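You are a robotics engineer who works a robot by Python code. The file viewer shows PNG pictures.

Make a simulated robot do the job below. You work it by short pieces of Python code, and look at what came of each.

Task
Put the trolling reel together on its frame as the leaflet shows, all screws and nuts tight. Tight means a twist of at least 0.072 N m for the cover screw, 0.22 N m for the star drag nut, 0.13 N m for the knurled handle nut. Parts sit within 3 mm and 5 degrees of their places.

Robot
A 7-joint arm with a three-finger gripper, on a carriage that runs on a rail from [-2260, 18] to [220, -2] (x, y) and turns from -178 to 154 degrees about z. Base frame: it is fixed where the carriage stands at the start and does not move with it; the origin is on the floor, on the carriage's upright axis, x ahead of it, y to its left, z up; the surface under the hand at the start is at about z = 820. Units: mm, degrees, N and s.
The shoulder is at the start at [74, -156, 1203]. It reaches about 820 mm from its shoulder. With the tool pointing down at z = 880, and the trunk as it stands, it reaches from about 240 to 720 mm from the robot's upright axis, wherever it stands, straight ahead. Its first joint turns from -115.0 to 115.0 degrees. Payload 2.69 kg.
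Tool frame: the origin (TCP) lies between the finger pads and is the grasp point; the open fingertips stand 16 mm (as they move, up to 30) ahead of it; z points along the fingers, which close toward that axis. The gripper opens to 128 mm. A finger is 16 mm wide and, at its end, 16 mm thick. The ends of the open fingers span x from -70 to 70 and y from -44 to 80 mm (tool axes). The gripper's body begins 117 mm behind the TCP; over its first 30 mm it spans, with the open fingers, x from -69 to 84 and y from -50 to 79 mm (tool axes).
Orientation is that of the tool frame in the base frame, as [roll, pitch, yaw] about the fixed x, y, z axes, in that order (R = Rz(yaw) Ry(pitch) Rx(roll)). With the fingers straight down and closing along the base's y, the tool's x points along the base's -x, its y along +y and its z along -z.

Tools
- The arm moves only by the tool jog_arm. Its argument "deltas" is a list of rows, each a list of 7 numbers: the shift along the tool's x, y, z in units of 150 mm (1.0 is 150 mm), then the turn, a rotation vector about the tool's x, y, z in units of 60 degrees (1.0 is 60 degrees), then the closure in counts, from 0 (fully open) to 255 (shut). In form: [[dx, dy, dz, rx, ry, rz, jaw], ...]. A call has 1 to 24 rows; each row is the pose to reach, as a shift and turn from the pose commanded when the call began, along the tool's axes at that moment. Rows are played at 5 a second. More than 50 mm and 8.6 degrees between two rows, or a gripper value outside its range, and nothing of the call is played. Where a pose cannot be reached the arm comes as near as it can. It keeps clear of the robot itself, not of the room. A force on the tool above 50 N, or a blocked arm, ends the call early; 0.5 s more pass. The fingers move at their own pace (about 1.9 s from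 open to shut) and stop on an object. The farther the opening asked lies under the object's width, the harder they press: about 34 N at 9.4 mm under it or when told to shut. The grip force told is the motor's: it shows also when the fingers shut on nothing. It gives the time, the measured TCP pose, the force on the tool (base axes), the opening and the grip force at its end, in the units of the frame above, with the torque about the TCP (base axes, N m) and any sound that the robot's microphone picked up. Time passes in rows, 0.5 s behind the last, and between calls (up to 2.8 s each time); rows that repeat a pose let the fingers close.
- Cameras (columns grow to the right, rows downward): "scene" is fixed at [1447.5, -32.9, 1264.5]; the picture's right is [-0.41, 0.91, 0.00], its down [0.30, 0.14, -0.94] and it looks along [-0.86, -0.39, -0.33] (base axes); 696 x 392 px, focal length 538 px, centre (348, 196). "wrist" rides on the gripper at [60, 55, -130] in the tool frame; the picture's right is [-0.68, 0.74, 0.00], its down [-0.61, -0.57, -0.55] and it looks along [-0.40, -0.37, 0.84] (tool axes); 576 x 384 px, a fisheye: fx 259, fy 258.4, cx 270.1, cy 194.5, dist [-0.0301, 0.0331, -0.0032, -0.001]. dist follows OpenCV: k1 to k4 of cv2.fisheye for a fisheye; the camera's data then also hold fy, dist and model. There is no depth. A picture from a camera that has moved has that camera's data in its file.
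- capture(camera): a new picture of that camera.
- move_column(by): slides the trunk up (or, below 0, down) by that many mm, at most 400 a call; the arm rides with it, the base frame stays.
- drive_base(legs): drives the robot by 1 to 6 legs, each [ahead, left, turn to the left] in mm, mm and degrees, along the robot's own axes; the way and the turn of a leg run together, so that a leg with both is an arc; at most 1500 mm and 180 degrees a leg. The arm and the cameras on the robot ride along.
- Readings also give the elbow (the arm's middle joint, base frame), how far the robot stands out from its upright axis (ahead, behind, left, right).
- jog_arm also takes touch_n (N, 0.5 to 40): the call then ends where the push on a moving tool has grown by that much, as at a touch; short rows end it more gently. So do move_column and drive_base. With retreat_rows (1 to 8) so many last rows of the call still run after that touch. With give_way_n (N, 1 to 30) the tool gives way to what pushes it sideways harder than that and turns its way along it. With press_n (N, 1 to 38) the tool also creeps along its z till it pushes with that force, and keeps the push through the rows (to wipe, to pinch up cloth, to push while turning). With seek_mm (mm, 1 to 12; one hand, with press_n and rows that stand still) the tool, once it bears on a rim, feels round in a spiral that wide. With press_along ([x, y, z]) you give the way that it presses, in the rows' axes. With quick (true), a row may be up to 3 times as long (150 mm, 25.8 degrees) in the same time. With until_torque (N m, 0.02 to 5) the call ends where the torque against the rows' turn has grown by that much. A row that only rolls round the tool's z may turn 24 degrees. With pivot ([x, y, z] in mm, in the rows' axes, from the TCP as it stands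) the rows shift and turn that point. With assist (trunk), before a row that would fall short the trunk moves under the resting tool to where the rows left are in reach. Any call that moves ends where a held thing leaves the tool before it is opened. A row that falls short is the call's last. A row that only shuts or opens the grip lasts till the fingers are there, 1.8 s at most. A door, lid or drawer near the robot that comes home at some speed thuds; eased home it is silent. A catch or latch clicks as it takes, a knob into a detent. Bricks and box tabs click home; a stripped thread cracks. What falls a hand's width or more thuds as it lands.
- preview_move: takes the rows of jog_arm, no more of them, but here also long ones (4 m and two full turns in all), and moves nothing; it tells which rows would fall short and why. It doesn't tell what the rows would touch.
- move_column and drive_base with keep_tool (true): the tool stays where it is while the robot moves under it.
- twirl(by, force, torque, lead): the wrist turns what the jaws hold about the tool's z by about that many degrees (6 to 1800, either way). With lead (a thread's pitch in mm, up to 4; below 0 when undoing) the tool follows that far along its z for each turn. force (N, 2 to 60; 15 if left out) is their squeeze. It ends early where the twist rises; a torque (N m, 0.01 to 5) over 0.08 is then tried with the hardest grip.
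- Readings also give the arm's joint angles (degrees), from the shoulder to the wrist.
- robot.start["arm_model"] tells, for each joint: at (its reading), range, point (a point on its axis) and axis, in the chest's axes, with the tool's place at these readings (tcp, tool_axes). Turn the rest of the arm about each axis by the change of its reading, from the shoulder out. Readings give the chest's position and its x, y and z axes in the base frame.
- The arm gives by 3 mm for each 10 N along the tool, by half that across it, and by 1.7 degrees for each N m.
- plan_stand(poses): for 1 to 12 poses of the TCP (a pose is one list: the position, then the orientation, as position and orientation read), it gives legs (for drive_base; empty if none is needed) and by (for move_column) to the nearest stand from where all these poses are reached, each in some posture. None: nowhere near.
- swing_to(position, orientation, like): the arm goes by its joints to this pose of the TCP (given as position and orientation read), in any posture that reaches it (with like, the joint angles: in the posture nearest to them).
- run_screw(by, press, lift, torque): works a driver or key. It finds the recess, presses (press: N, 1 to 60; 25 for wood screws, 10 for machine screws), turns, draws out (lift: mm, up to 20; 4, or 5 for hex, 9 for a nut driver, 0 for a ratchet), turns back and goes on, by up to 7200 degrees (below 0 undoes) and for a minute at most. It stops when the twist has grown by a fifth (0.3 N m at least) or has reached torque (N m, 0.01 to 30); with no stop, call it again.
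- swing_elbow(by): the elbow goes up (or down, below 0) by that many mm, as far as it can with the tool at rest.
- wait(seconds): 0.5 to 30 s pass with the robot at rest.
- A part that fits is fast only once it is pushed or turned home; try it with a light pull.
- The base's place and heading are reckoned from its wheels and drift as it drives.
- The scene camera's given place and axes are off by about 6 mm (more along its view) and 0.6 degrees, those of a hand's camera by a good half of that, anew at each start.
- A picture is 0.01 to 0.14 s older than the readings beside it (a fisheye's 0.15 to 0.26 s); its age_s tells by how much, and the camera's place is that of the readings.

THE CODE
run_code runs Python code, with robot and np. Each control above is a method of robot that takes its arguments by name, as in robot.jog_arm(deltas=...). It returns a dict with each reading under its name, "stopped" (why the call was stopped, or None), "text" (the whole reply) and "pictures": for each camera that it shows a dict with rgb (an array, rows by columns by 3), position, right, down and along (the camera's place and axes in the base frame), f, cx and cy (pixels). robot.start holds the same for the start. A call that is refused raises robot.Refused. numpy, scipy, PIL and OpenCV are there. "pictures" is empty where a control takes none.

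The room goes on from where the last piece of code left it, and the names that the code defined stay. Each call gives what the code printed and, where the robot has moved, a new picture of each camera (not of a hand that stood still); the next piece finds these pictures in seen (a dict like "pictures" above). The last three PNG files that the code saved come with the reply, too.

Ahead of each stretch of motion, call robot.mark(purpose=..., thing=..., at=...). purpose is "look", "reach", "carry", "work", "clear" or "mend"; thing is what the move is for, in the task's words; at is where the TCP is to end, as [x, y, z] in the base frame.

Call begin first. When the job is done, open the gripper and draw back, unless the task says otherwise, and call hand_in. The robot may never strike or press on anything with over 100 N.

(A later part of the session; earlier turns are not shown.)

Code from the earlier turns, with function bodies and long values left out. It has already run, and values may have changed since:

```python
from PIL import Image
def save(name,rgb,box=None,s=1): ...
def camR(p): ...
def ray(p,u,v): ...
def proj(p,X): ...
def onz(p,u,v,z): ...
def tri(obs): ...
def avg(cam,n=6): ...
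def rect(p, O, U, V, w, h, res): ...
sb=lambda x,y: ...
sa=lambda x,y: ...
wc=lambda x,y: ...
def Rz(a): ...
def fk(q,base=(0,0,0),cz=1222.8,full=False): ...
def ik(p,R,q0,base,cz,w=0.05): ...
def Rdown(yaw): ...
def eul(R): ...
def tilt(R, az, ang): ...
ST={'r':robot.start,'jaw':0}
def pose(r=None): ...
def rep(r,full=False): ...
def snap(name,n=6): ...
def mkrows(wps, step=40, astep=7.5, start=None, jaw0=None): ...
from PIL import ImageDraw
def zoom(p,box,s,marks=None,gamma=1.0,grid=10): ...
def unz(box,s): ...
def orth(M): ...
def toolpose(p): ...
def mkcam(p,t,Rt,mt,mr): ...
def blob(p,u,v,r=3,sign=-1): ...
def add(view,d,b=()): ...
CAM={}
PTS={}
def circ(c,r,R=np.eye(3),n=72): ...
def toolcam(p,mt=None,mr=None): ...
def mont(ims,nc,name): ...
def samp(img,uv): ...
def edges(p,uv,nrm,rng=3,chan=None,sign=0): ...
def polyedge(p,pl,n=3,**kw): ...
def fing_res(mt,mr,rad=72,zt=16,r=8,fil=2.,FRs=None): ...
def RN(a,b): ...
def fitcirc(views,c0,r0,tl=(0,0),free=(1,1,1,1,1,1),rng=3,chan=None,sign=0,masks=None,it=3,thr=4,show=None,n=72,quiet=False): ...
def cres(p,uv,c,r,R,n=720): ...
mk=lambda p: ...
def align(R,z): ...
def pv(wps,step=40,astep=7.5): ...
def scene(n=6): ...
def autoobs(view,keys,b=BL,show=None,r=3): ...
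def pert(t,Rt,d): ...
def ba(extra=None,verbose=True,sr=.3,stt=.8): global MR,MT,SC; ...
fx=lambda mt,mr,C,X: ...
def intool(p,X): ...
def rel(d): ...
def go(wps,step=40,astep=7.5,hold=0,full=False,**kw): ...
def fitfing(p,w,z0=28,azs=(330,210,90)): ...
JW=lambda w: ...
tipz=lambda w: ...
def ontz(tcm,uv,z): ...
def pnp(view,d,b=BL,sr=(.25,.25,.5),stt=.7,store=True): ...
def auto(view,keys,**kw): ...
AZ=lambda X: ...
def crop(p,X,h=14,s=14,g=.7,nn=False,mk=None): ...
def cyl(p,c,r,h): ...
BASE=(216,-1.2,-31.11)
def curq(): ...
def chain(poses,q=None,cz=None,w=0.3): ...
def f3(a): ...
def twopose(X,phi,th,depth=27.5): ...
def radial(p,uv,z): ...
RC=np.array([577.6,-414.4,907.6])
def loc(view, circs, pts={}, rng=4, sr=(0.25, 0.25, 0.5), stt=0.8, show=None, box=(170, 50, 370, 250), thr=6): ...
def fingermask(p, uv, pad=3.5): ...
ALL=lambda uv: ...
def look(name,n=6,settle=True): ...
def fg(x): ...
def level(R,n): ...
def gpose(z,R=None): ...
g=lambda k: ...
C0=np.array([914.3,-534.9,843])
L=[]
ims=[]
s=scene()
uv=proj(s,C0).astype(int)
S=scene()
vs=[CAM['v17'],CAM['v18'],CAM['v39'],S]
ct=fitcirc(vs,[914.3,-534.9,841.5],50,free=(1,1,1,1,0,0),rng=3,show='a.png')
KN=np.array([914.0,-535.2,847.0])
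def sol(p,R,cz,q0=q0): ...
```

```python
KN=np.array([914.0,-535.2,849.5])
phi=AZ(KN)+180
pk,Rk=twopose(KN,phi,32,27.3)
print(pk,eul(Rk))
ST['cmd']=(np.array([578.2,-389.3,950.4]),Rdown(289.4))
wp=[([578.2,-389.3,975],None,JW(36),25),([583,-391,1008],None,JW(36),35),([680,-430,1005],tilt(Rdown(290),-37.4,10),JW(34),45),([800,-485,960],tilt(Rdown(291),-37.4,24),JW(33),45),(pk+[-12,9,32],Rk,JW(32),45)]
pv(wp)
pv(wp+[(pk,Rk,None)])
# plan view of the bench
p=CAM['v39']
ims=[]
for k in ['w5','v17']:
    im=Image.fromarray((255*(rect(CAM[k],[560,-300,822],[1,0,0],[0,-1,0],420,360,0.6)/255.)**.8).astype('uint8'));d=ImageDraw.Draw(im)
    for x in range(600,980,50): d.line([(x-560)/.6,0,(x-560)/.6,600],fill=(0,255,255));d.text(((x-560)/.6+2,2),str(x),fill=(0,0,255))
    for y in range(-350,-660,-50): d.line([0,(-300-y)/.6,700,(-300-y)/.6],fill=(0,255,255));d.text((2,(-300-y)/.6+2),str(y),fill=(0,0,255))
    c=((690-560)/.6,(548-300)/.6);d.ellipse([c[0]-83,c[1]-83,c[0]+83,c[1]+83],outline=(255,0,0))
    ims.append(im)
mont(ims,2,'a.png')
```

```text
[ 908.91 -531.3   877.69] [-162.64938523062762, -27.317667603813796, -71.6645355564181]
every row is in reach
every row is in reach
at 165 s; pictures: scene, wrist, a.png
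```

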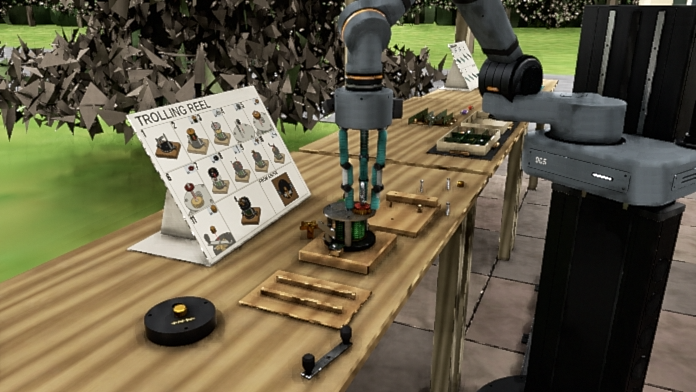

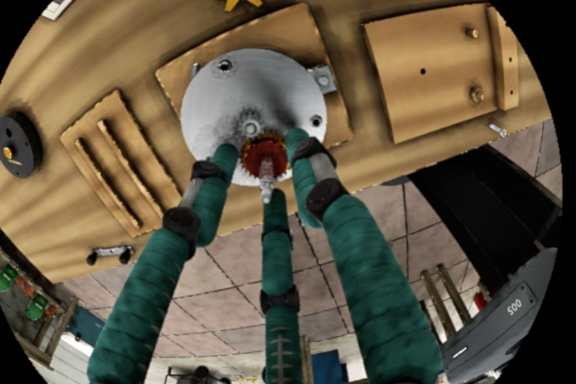

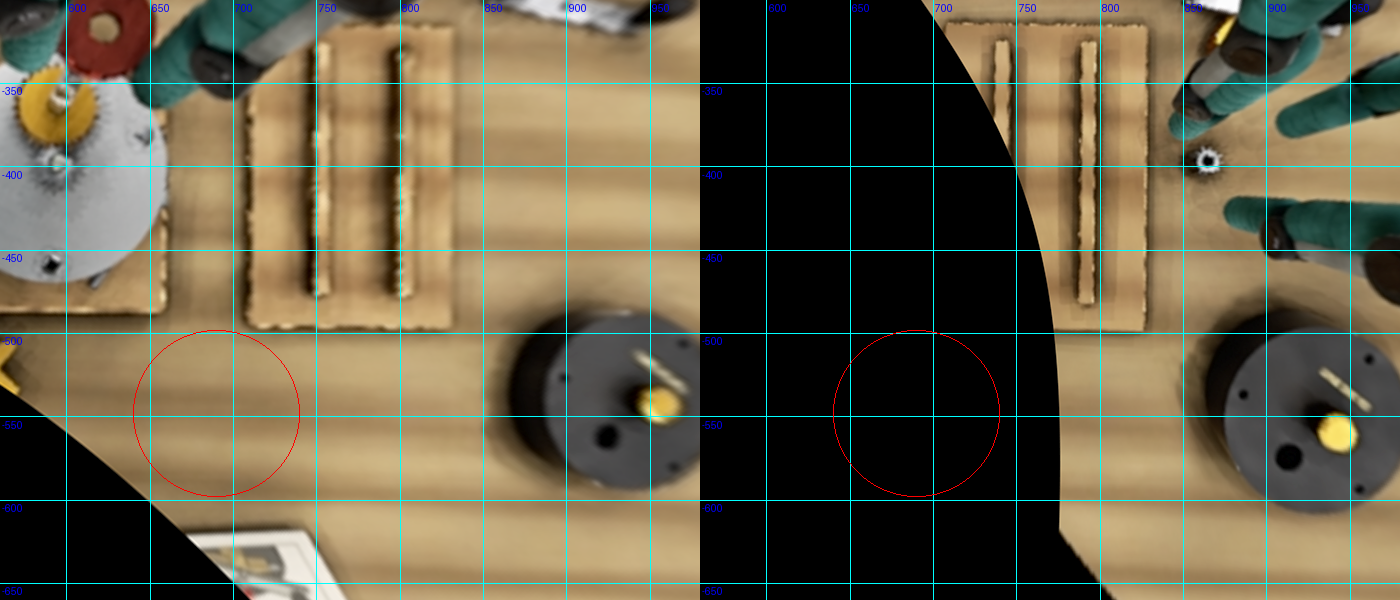

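```python
robot.mark(purpose='reach',thing='cover',at=[float(v) for v in pk+[-12,9,32]])
r=go(wp)
p=look('c1')
uv=proj(p,KN)
zoom(p,(180,70,360,250),5,[proj(p,circ(ct[:3],50.1,n=90)),proj(p,circ([914,-535.2,852.4],9,n=30))],.7).save('a.png')
```

```text
pos [894.1, -522.4, 910.8] ori [-162.8, -26.9, -71.4] F [0.7, -0.2, -0.8] T [0.0, 0.02, -0.02] w 33.0 g 0.2 q [30.3, -30.2, 67.7, 43.6, -16.2, 43.5, -152.2] cz 1124.2 | stopped: None
   > joints allow a turn about the tool's z of: [330.0, -20.0]
   err [-2.8 -0.1  1.1] [0.35 0.26 0.2 ]
at 169 s; pictures: scene, wrist, a.png
```

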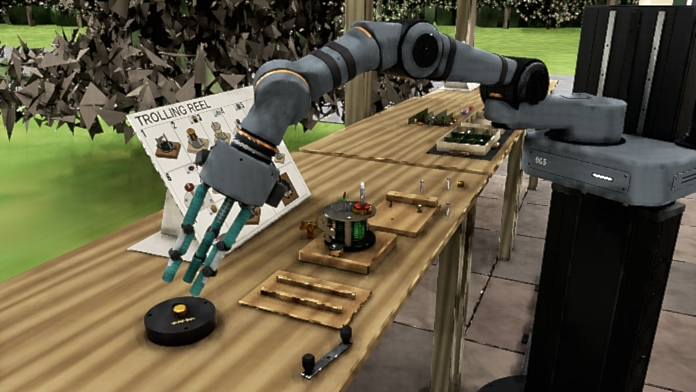

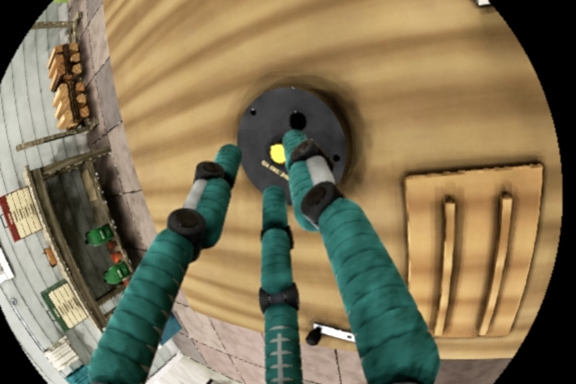

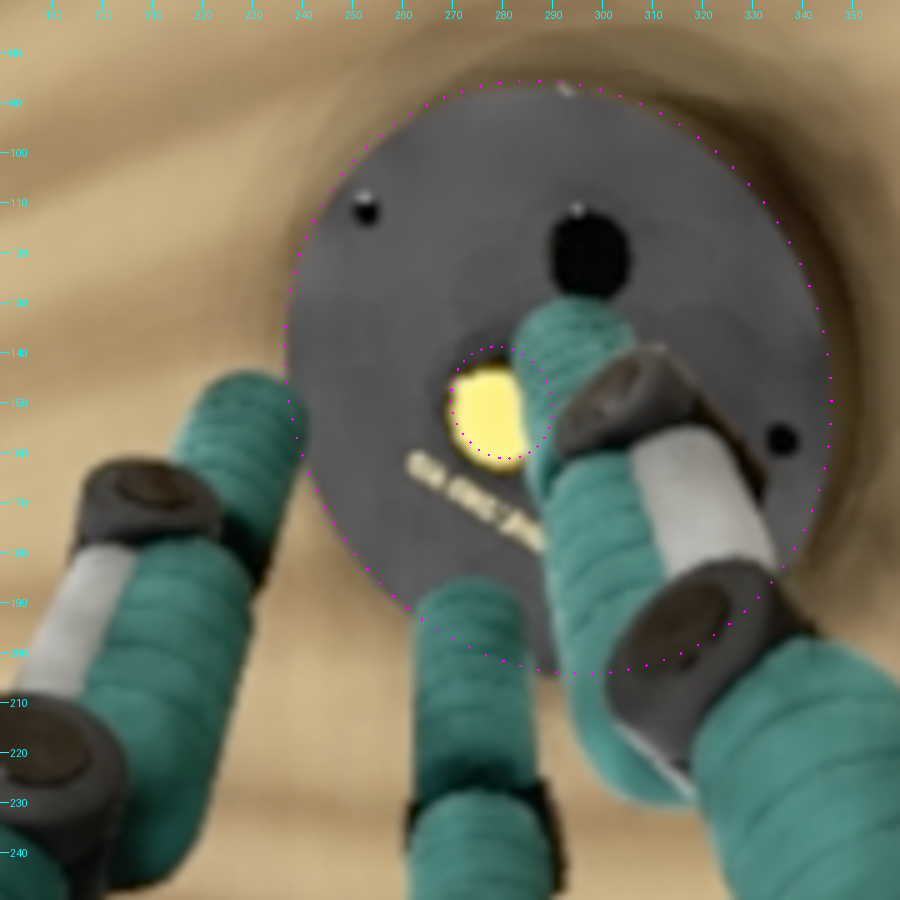

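```python
p=CAM['c1']
nm=lambda p:(lambda q,a:~fingermask(p,q))
c1=fitcirc([p],ct[:3]+[0.5,1.5,0],50.1,free=(1,1,1,0,0,0),rng=2.5,masks=[nm(p)],show='a.png')
c2=fitcirc([p],ct[:3]+[0.5,1.5,0],50.1,free=(1,1,0,1,0,0),rng=2.5,masks=[nm(p)])
k1=fitcirc([p],[c1[0],c1[1],c1[2]+10],9,free=(1,1,0,1,0,0),rng=2.5,chan=(1,1,-.5),sign=-1,masks=[nm(p)],show='b.png')
for u,v in [(297.5,120.8),(252.7,111.5),(335.8,157.3)]:
    X=onz(p,u,v,c1[2])-c1[:3];print(X.round(1),round(np.hypot(*X[:2]),1),round(np.degrees(np.arctan2(X[1],X[0])),1))
print(p['t'],ST['cmd'][0])
```

```text
circle [ 913.49 -534.79  842.92   50.1     0.      0.  ] n 43 mad 0.1
circle [ 913.77 -534.74  842.43   50.23    0.      0.  ] n 43 mad 0.1
circle [ 915.71 -533.06  852.92    7.54    0.      0.  ] n 35 mad 0.13
[-16.3 -19.5   0. ] 25.4 -129.8
[ 21.9 -37.1   0. ] 43.1 -59.4
[-40.1  13.8   0. ] 42.4 161.0
[ 894.53 -522.69  911.13] [ 896.91 -522.3   909.69]
at 169 s; pictures: a.png, b.png
```

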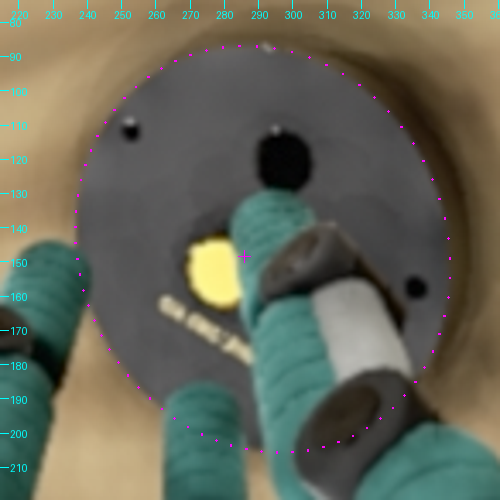

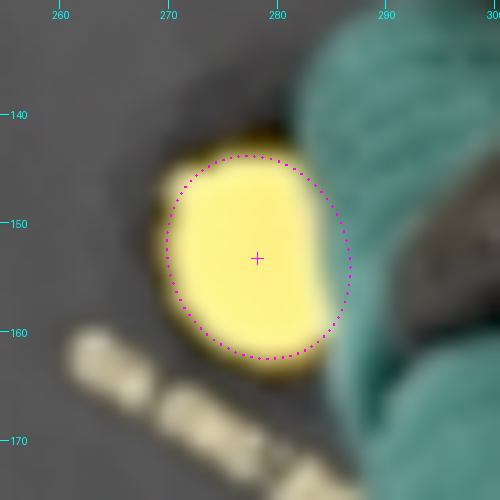

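```python
KN=np.array([915.6,-533.2,850.0])
pk,Rk=twopose(KN,phi,32,27.3)
ST['cmd']=(p['t'].copy(),ST['cmd'][1])
robot.mark(purpose='reach',thing='cover',at=[float(v) for v in pk])
r=go([(pk+[-1.5,1,12],None,None,25),(pk+[0,0,1.5],None,None,6)],touch_n=2.5)
p=look('c2')
c1=fitcirc([p],[913.5,-534.8,842.9],50.1,free=(1,1,1,0,0,0),rng=4,masks=[nm(p)],show='a.png')
kk=c1[:3]+[2.1,1.6,7.1]
print('knob in tool',intool(p,kk),'want',-9.5*f3(330)+[0,0,27.3],'shift',kk-(p['t']+p['Rtool']@(-9.5*f3(330)+[0,0,27.3])))
s=scene();zoom(s,(140,270,220,340),10,[],.6).save('b.png')
```

```text
pos [909.9, -526.9, 878.4] ori [-162.6, -27.0, -71.5] F [0.2, 0.9, -0.6] T [0.02, 0.01, 0.02] w 33.0 g 0.0 q [24.3, -23.1, 74.8, 35.8, -15.3, 43.9, -154.1] cz 1124.2 | stopped: None
   > joints allow a turn about the tool's z of: [340.0, -10.0]
   err [-0.6  2.4 -1.3] [0.32 0.06 0.19]
circle [ 913.65 -534.54  842.24   50.1     0.      0.  ] n 41 mad 0.11
knob in tool [-6.71  5.92 28.92] want [-8.23  4.75 27.3 ] shift [ 0.11 -2.3  -1.  ]
at 171 s; pictures: scene, wrist, a.png, b.png
```

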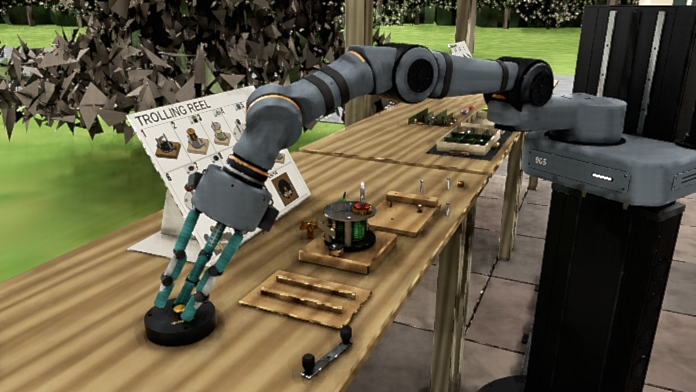

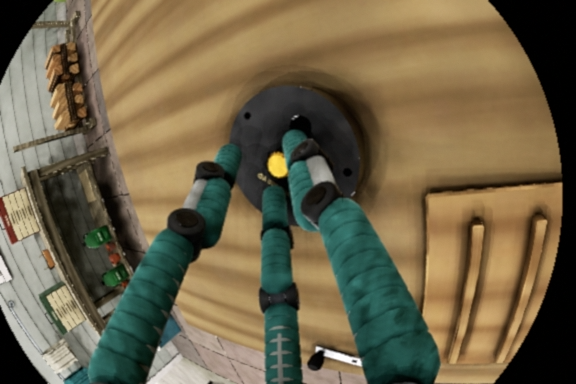

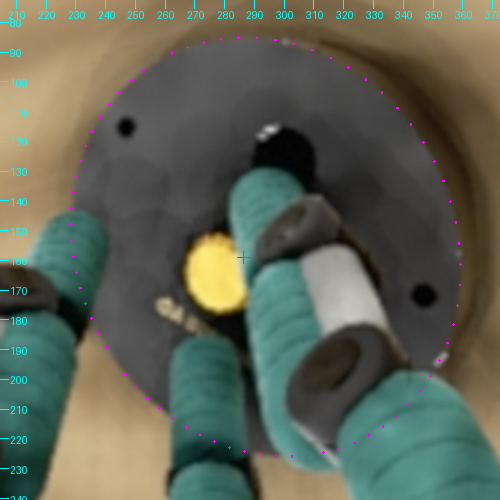

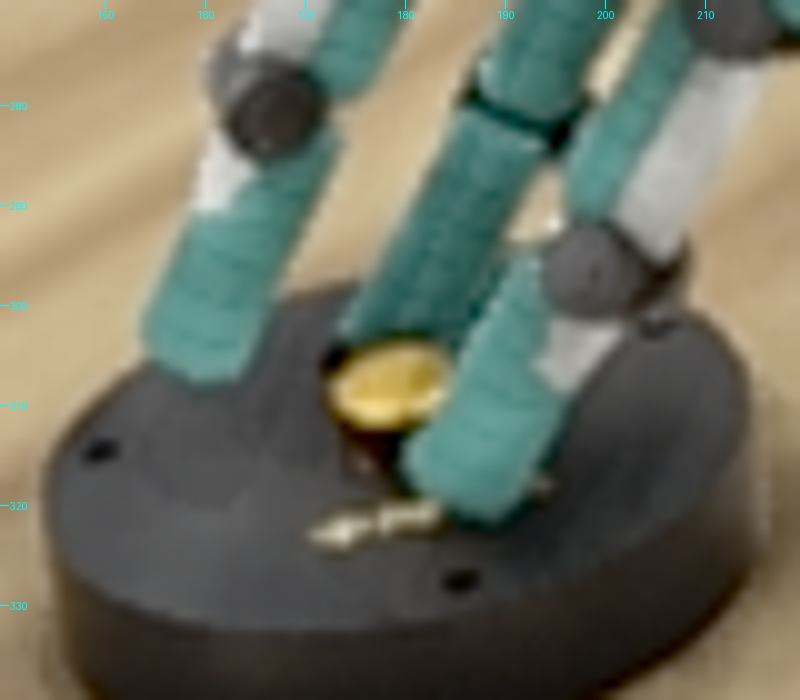

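```python
p0=ST['cmd'][0]
r=go([(p0+[0.1,-2.2,0],None,JW(28)),(p0+[0.1,-2.2,-0.5],None,JW(28)),(p0+[0.1,-2.2,-1.0],None,JW(14))],hold=2)
p=look('c3');print(ST['r']['mean force'] if 'mean force' in ST['r'] else '')
c1=fitcirc([p],[913.5,-534.8,842.9],50.1,free=(1,1,1,0,1,1),rng=4,masks=[nm(p)],show='a.png')
kk=c1[:3]+[2.1,1.6,7.1]
print('knob in tool',intool(p,kk))
s=scene();zoom(s,(140,270,220,350),10,[],.6).save('b.png')
```

```text
pos [911.3, -530.0, 876.7] ori [-162.7, -27.1, -71.5] F [0.3, 0.1, 0.6] T [0.0, -0.03, 0.01] w 21.6 g 17.6 q [23.5, -21.8, 75.6, 34.5, -15.0, 44.4, -155.0] cz 1124.2 | stopped: None
   > mean force: [-0.06, 0.28, 0.28]
   > joints allow a turn about the tool's z of: [340.0, -10.0]
   err [ 0.7  1.5 -2. ] [0.19 0.11 0.14]
[0.41, 0.33, -0.05]
circle [ 914.17 -533.73  842.74   50.1    -0.21    0.39] n 40 mad 0.13
knob in tool [-8.68  4.08 26.08]
at 173 s; pictures: scene, wrist, a.png, b.png
```

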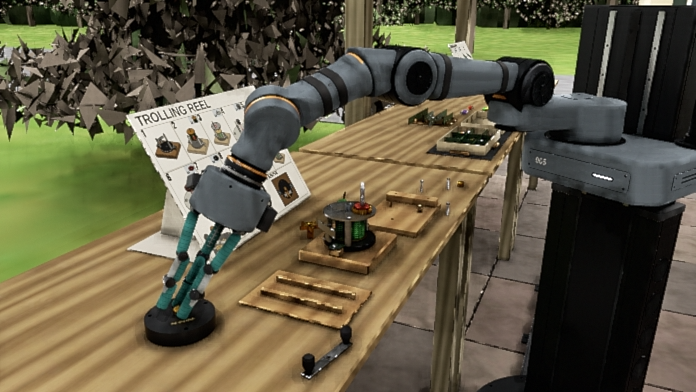

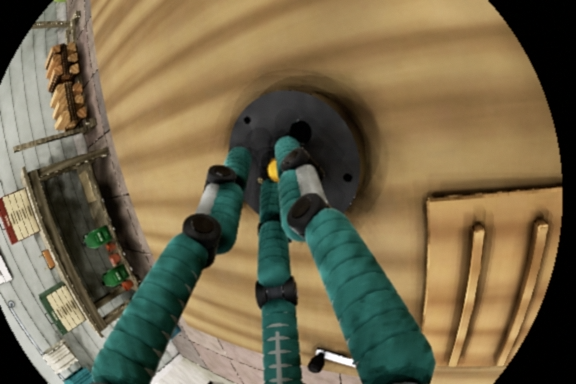

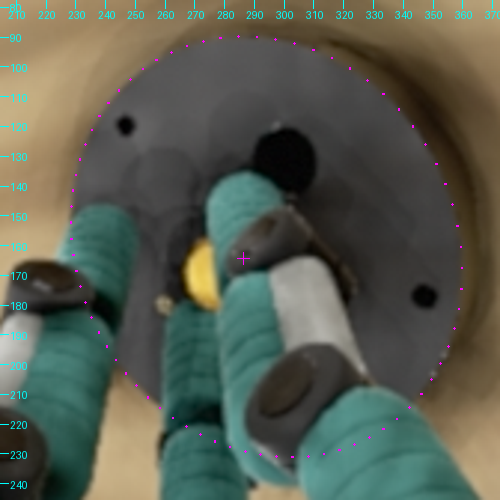

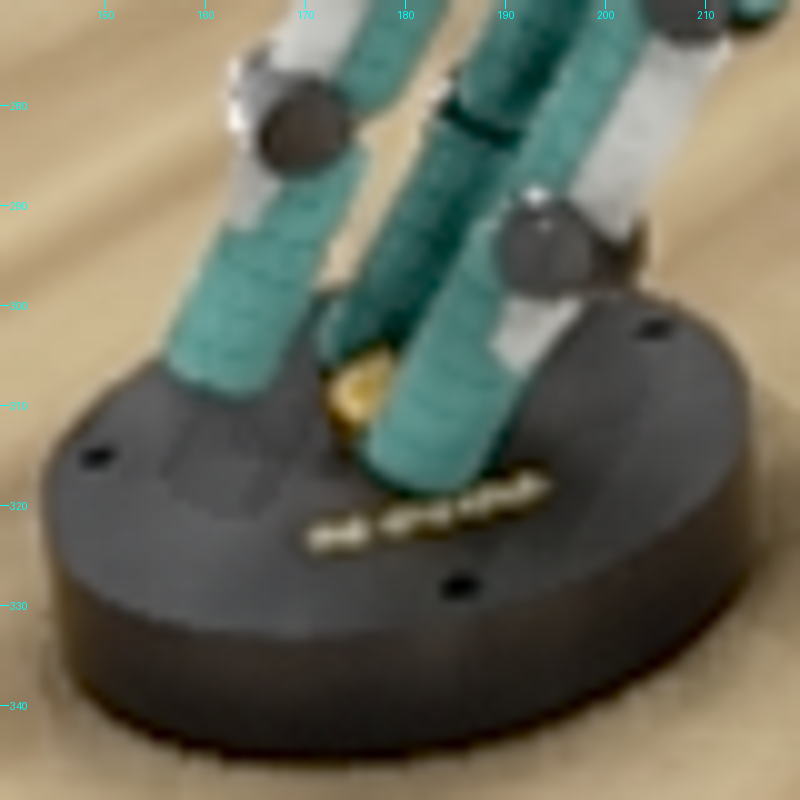

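```python
robot.mark(purpose='carry',thing='cover',at=[765,-408,895])
p0=ST['cmd'][0]
r=go([(p0+[-1,1,4],None,None,4),(p0+[-6,6,14],None,None,7)])
p=look('c4');print(ST['r']['mean force'],ST['r']['gripper_width'])
c1=fitcirc([p],p['t']+(c1[:3]-CAM['c3']['t']),50.1,free=(1,1,1,0,1,1),rng=4,masks=[nm(p)],show='a.png')
print('centre-TCP',c1[:3]-p['t'])
s=scene();zoom(s,(140,260,230,350),10,[],.6).save('b.png')
```

```text
pos [904.0, -524.2, 891.5] ori [-162.7, -27.1, -71.4] F [0.0, -0.5, -0.7] T [-0.01, -0.01, -0.03] w 21.6 g 18.4 q [26.9, -26.2, 71.7, 39.5, -15.7, 43.2, -152.9] cz 1124.2 | stopped: None
   > joints allow a turn about the tool's z of: [340.0, -20.0]
   err [-0.6  1.3 -1.2] [0.19 0.11 0.24]
[0.36, -0.09, -0.45] 21.6
circle [ 908.18 -528.77  856.4    50.1    -0.18   -0.23] n 40 mad 0.1
centre-TCP [  3.3   -4.34 -35.28]
at 175 s; pictures: scene, wrist, a.png, b.png
```

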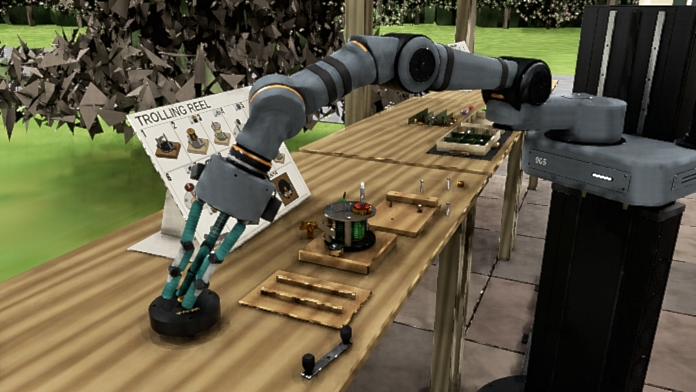

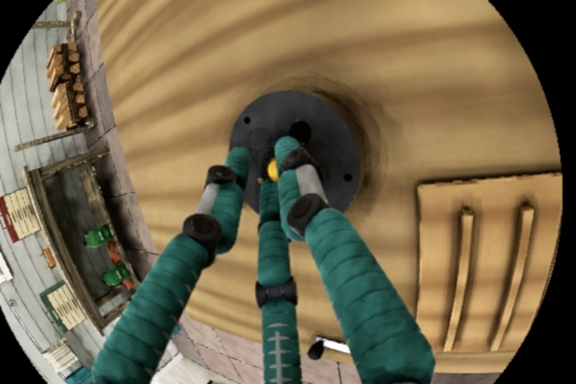

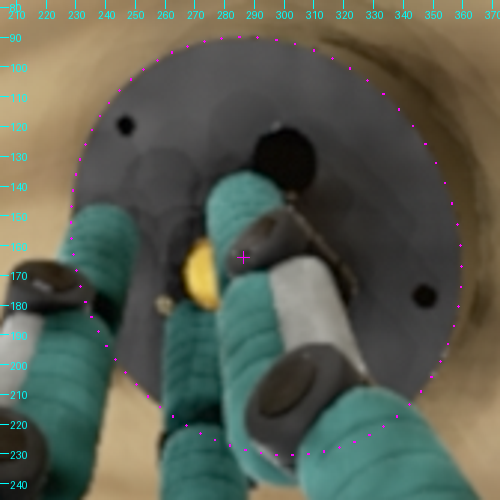

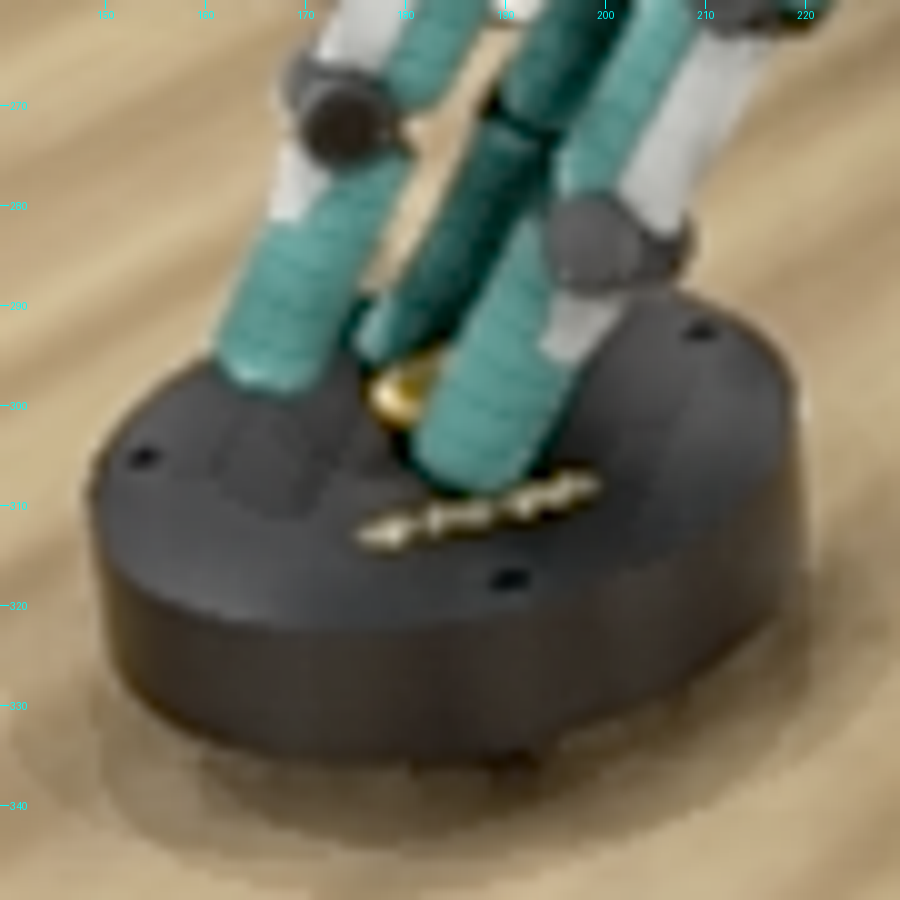

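```python
Rc0=ST['cmd'][1];off=np.array([3.3,-4.34,-35.28])
def cp(c,a):
    Q=Rz(a);return np.array(c,float)-Q@off,Q@Rc0
ST['cmd']=(p['t'].copy(),Rc0)
wp=[(*cp([890,-513,870],-3),None,16),(*cp([830,-462,872],-14),None,30),(*cp([778,-417,870],-24),None,25),(*cp([769.7,-410,865],-25),None,8)]
r=go(wp)
r=go([(*cp([769.7,-410,855],-25),None,2.5)],touch_n=2.0)
p=look('c5');print(ST['r']['mean force'],ST['r']['gripper_width'])
c1=fitcirc([p],p['t']+Rz(-25)@off,50.1,free=(1,1,1,0,1,1),rng=4,masks=[nm(p)],show='a.png')
s=scene();zoom(s,(230,220,380,340),6,[],.6).save('b.png')
```

```text
pos [769.0, -404.9, 898.0] ori [-162.5, -27.1, -96.7] F [0.5, 0.3, -0.3] T [0.0, -0.05, -0.02] w 21.6 g 19.1 q [62.9, -83.3, 54.4, 77.3, -55.5, 41.6, -74.9] cz 1125.9 | stopped: None
   > joints allow a turn about the tool's z of: [290.0, -130.0]
   err [ 0.5 -0.2 -2.3] [ 0.2  -0.16  0.03]
pos [769.7, -404.1, 892.8] ori [-162.6, -27.2, -96.6] F [0.3, 0.7, 0.1] T [0.0, -0.02, -0.05] w 21.6 g 18.2 q [62.9, -83.3, 55.1, 77.2, -56.0, 41.0, -74.1] cz 1125.9 | stopped: stopped in row 4: the force on the tool changed by as much as was asked; the commanded pose now lies on the row's line, as far along as the tool got
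   > joints allow a turn about the tool's z of: [290.0, -140.0]
   > stopped in row 4: the force on the tool changed by as much as was asked; the commanded pose now lies on the row's line, as far along as the tool got
   err [1.2 0.6 0. ] [ 0.11 -0.06  0.09]
[0.11, 0.32, 0.33] 21.6
circle [ 770.57 -409.44  858.78   50.1     0.04    0.55] n 40 mad 0.12
at 179 s; pictures: scene, wrist, a.png, b.png
```

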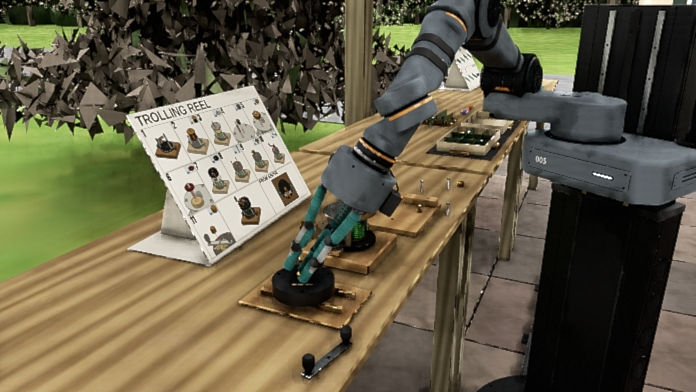

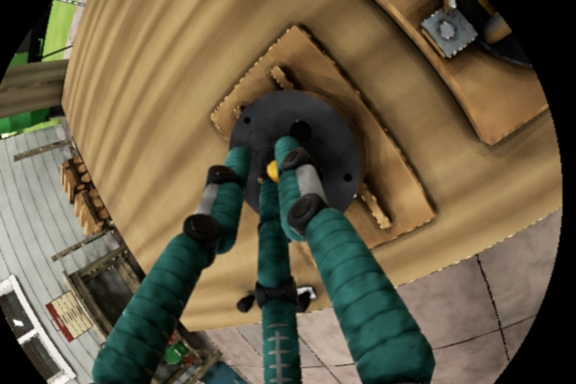

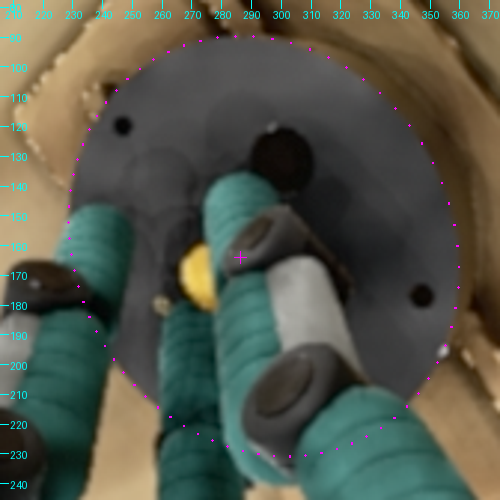

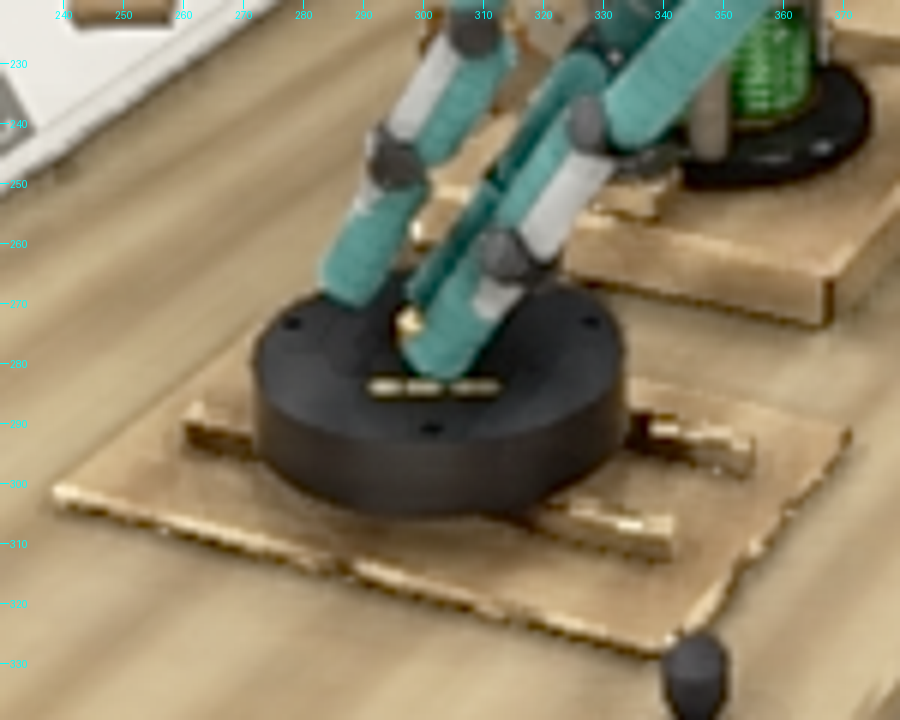

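```python
CC=np.array([770.3,-409.7,858.8])
p0,R0=ST['cmd']
robot.mark(purpose='reach',thing='cover',at=[770.3,-409.7,866])
Y=265
r=go([(p0+[0,0,0.7],None,JW(29)),(p0+[0,0,5],None,JW(29)),(p0+[0,0,18],None,JW(45),14),([769,-407,918],tilt(Rdown(266),-62,20),JW(116)),([770,-409,912],tilt(Rdown(265),-62,6),JW(116)),([770.3,-409.7,896],Rdown(Y),JW(116),8)],astep=4,hold=1)
p=look('c6')
c1=fitcirc([p],CC,50.1,free=(1,1,1,0,0,0),rng=4,masks=[nm(p)],show='a.png')
print(c1[:3]-p['t'])
```

```text
pos [768.0, -409.1, 897.5] ori [-179.9, 0.2, -94.9] F [-0.1, -0.5, 0.7] T [0.01, 0.02, -0.01] w 116.5 g 0.0 q [32.9, -35.4, 60.0, 53.8, -21.7, 78.0, -135.9] cz 1125.9 | stopped: None
   > joints allow a turn about the tool's z of: [310.0, -30.0]
   err [-2.3  0.6  1.5] [ 0.19 -0.12  0.1 ]
circle [ 768.96 -409.66  857.77   50.1     0.      0.  ] n 72 mad 0.17
[  0.21  -0.03 -39.15]
at 183 s; pictures: scene, wrist, a.png
```

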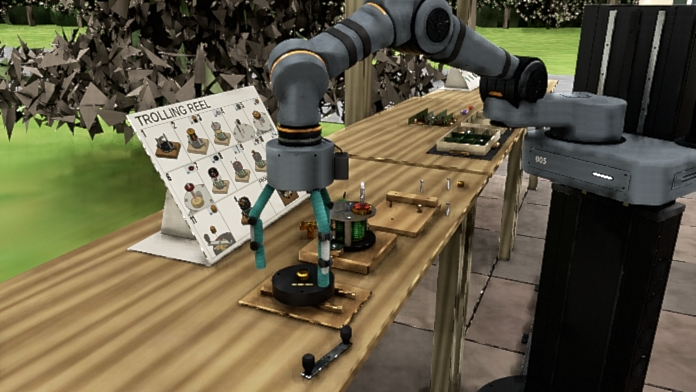

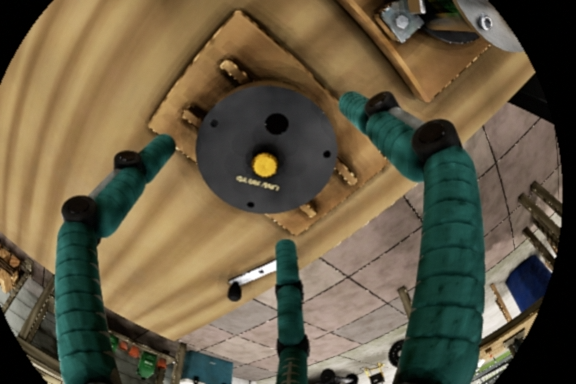

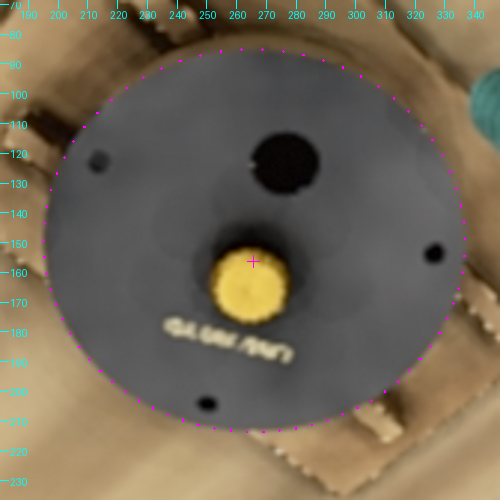

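```python
p0,R0=ST['cmd']
r=go([(p0+[0,0,-20],None,JW(113),20),(p0+[0,0,-31],None,JW(110),11),(None,None,JW(93))],hold=2)
p=look('c7');print(ST['r']['mean force'],ST['r']['gripper_width'],ST['r']['grasp_force'])
c1=fitcirc([p],CC,50.1,free=(1,1,1,0,1,1),rng=4,masks=[nm(p)],show='a.png')
print(c1[:3]-p['t'],intool(p,c1[:3]))
```

```text
pos [771.2, -410.3, 864.6] ori [-179.9, 0.2, -94.9] F [0.3, 0.1, 1.3] T [0.04, 0.02, -0.01] w 99.3 g 17.4 q [33.3, -36.0, 63.6, 54.1, -20.1, 73.2, -134.1] cz 1125.9 | stopped: None
   > mean force: [-0.09, 0.07, 0.43]
   > joints allow a turn about the tool's z of: [300.0, -30.0]
   err [ 0.9 -0.6 -0.4] [ 0.19 -0.12  0.1 ]
[-0.06, 0.28, 0.77] 99.3 17.5
circle [ 771.83 -409.56  858.24   50.1     0.01    0.3 ] n 55 mad 0.11
[ 0.27  0.68 -6.63] [-0.68 -0.19  6.64]
at 186 s; pictures: scene, wrist, a.png
```

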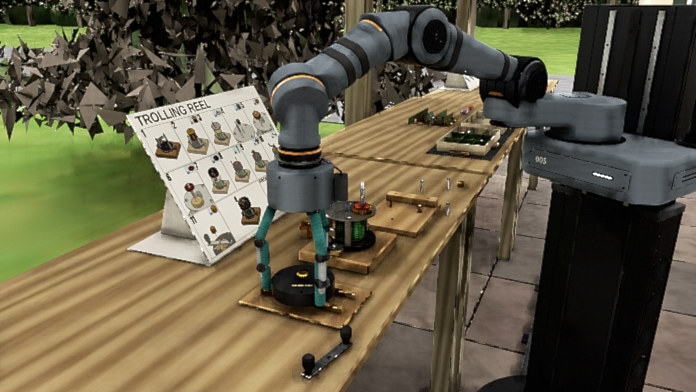

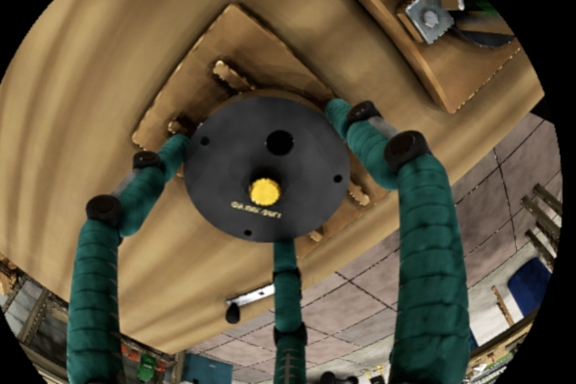

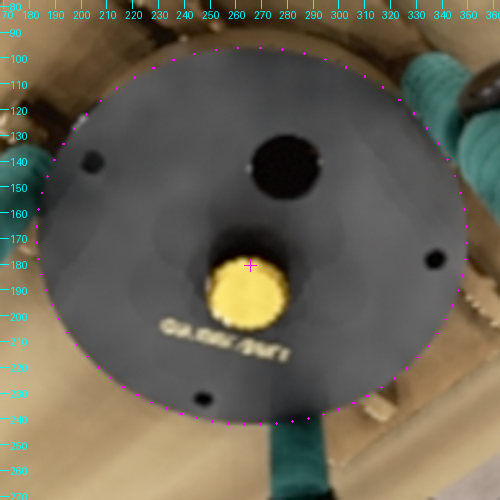

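```python
p=CAM['c7']
H=[]
for (u,v),r_ in (((204.2,140.5),2.3),((337.2,177.8),2.3),((247.6,232.2),2.3),((279.3,142),7.3)):
    X=onz(p,u,v,c1[2]);x=fitcirc([p],X,r_,free=(1,1,0,1,0,0),rng=2,chan=(1,1,1),sign=1,quiet=True,thr=2);H.append(x[:3])
    d=x[:3]-c1[:3];print(d.round(2),round(np.hypot(*d[:2]),2),round(np.degrees(np.arctan2(d[1],d[0])),2),'r',x[3].round(2))
HT=np.array([intool(p,h) for h in H]);CT=intool(p,c1[:3]);print(HT,CT)
# pillars
P={}
for k in ('pA','pB','pC'):
    vs=[CAM[v] for v in (['w5','w6','w7','w8','w9','w10','w11','w12'] if k!='pB' else ['w5','w6','w7','w8','w9'])]
    x=fitcirc(vs,PTS[k],3.6,free=(1,1,0,1,0,0),rng=2,show='a.png' if k=='pB' else ('b.png' if k=='pA' else 'c.png'));d=x[:3]-RC
    print(k,PTS[k],x[:4].round(2),round(np.hypot(*d[:2]),2),round(np.degrees(np.arctan2(d[1],d[0])),2))
```

```text
[  3.62 -42.37   0.  ] 42.52 -85.12 r 2.66
[-30.19  30.27   0.  ] 42.75 134.92 r 2.63
[38.66 18.06  0.  ] 42.67 25.04 r 2.5
[-22.79 -10.59   0.  ] 25.13 -155.08 r 7.55
[[ 41.22  -7.43   6.52]
 [-28.24  32.49   6.63]
 [-21.99 -37.16   6.81]
 [ 11.83  21.61   6.53]] [-0.68 -0.19  6.64]
circle [ 537.17 -400.12  909.35    3.63    0.      0.  ] n 575 mad 0.44
pA [ 537.25 -400.34  909.35] [ 537.17 -400.12  909.35    3.63] 42.88 160.55
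circle [ 617.39 -400.71  910.03    4.11    0.      0.  ] n 359 mad 0.5
pB [ 617.85 -400.93  910.03] [ 617.39 -400.71  910.03    4.11] 42.07 18.98
circle [ 576.17 -457.08  909.85    3.67    0.      0.  ] n 574 mad 0.37
pC [ 576.63 -457.18  909.85] [ 576.17 -457.08  909.85    3.67] 42.7 -91.92
at 186 s; pictures: b.png, a.png, c.png
```

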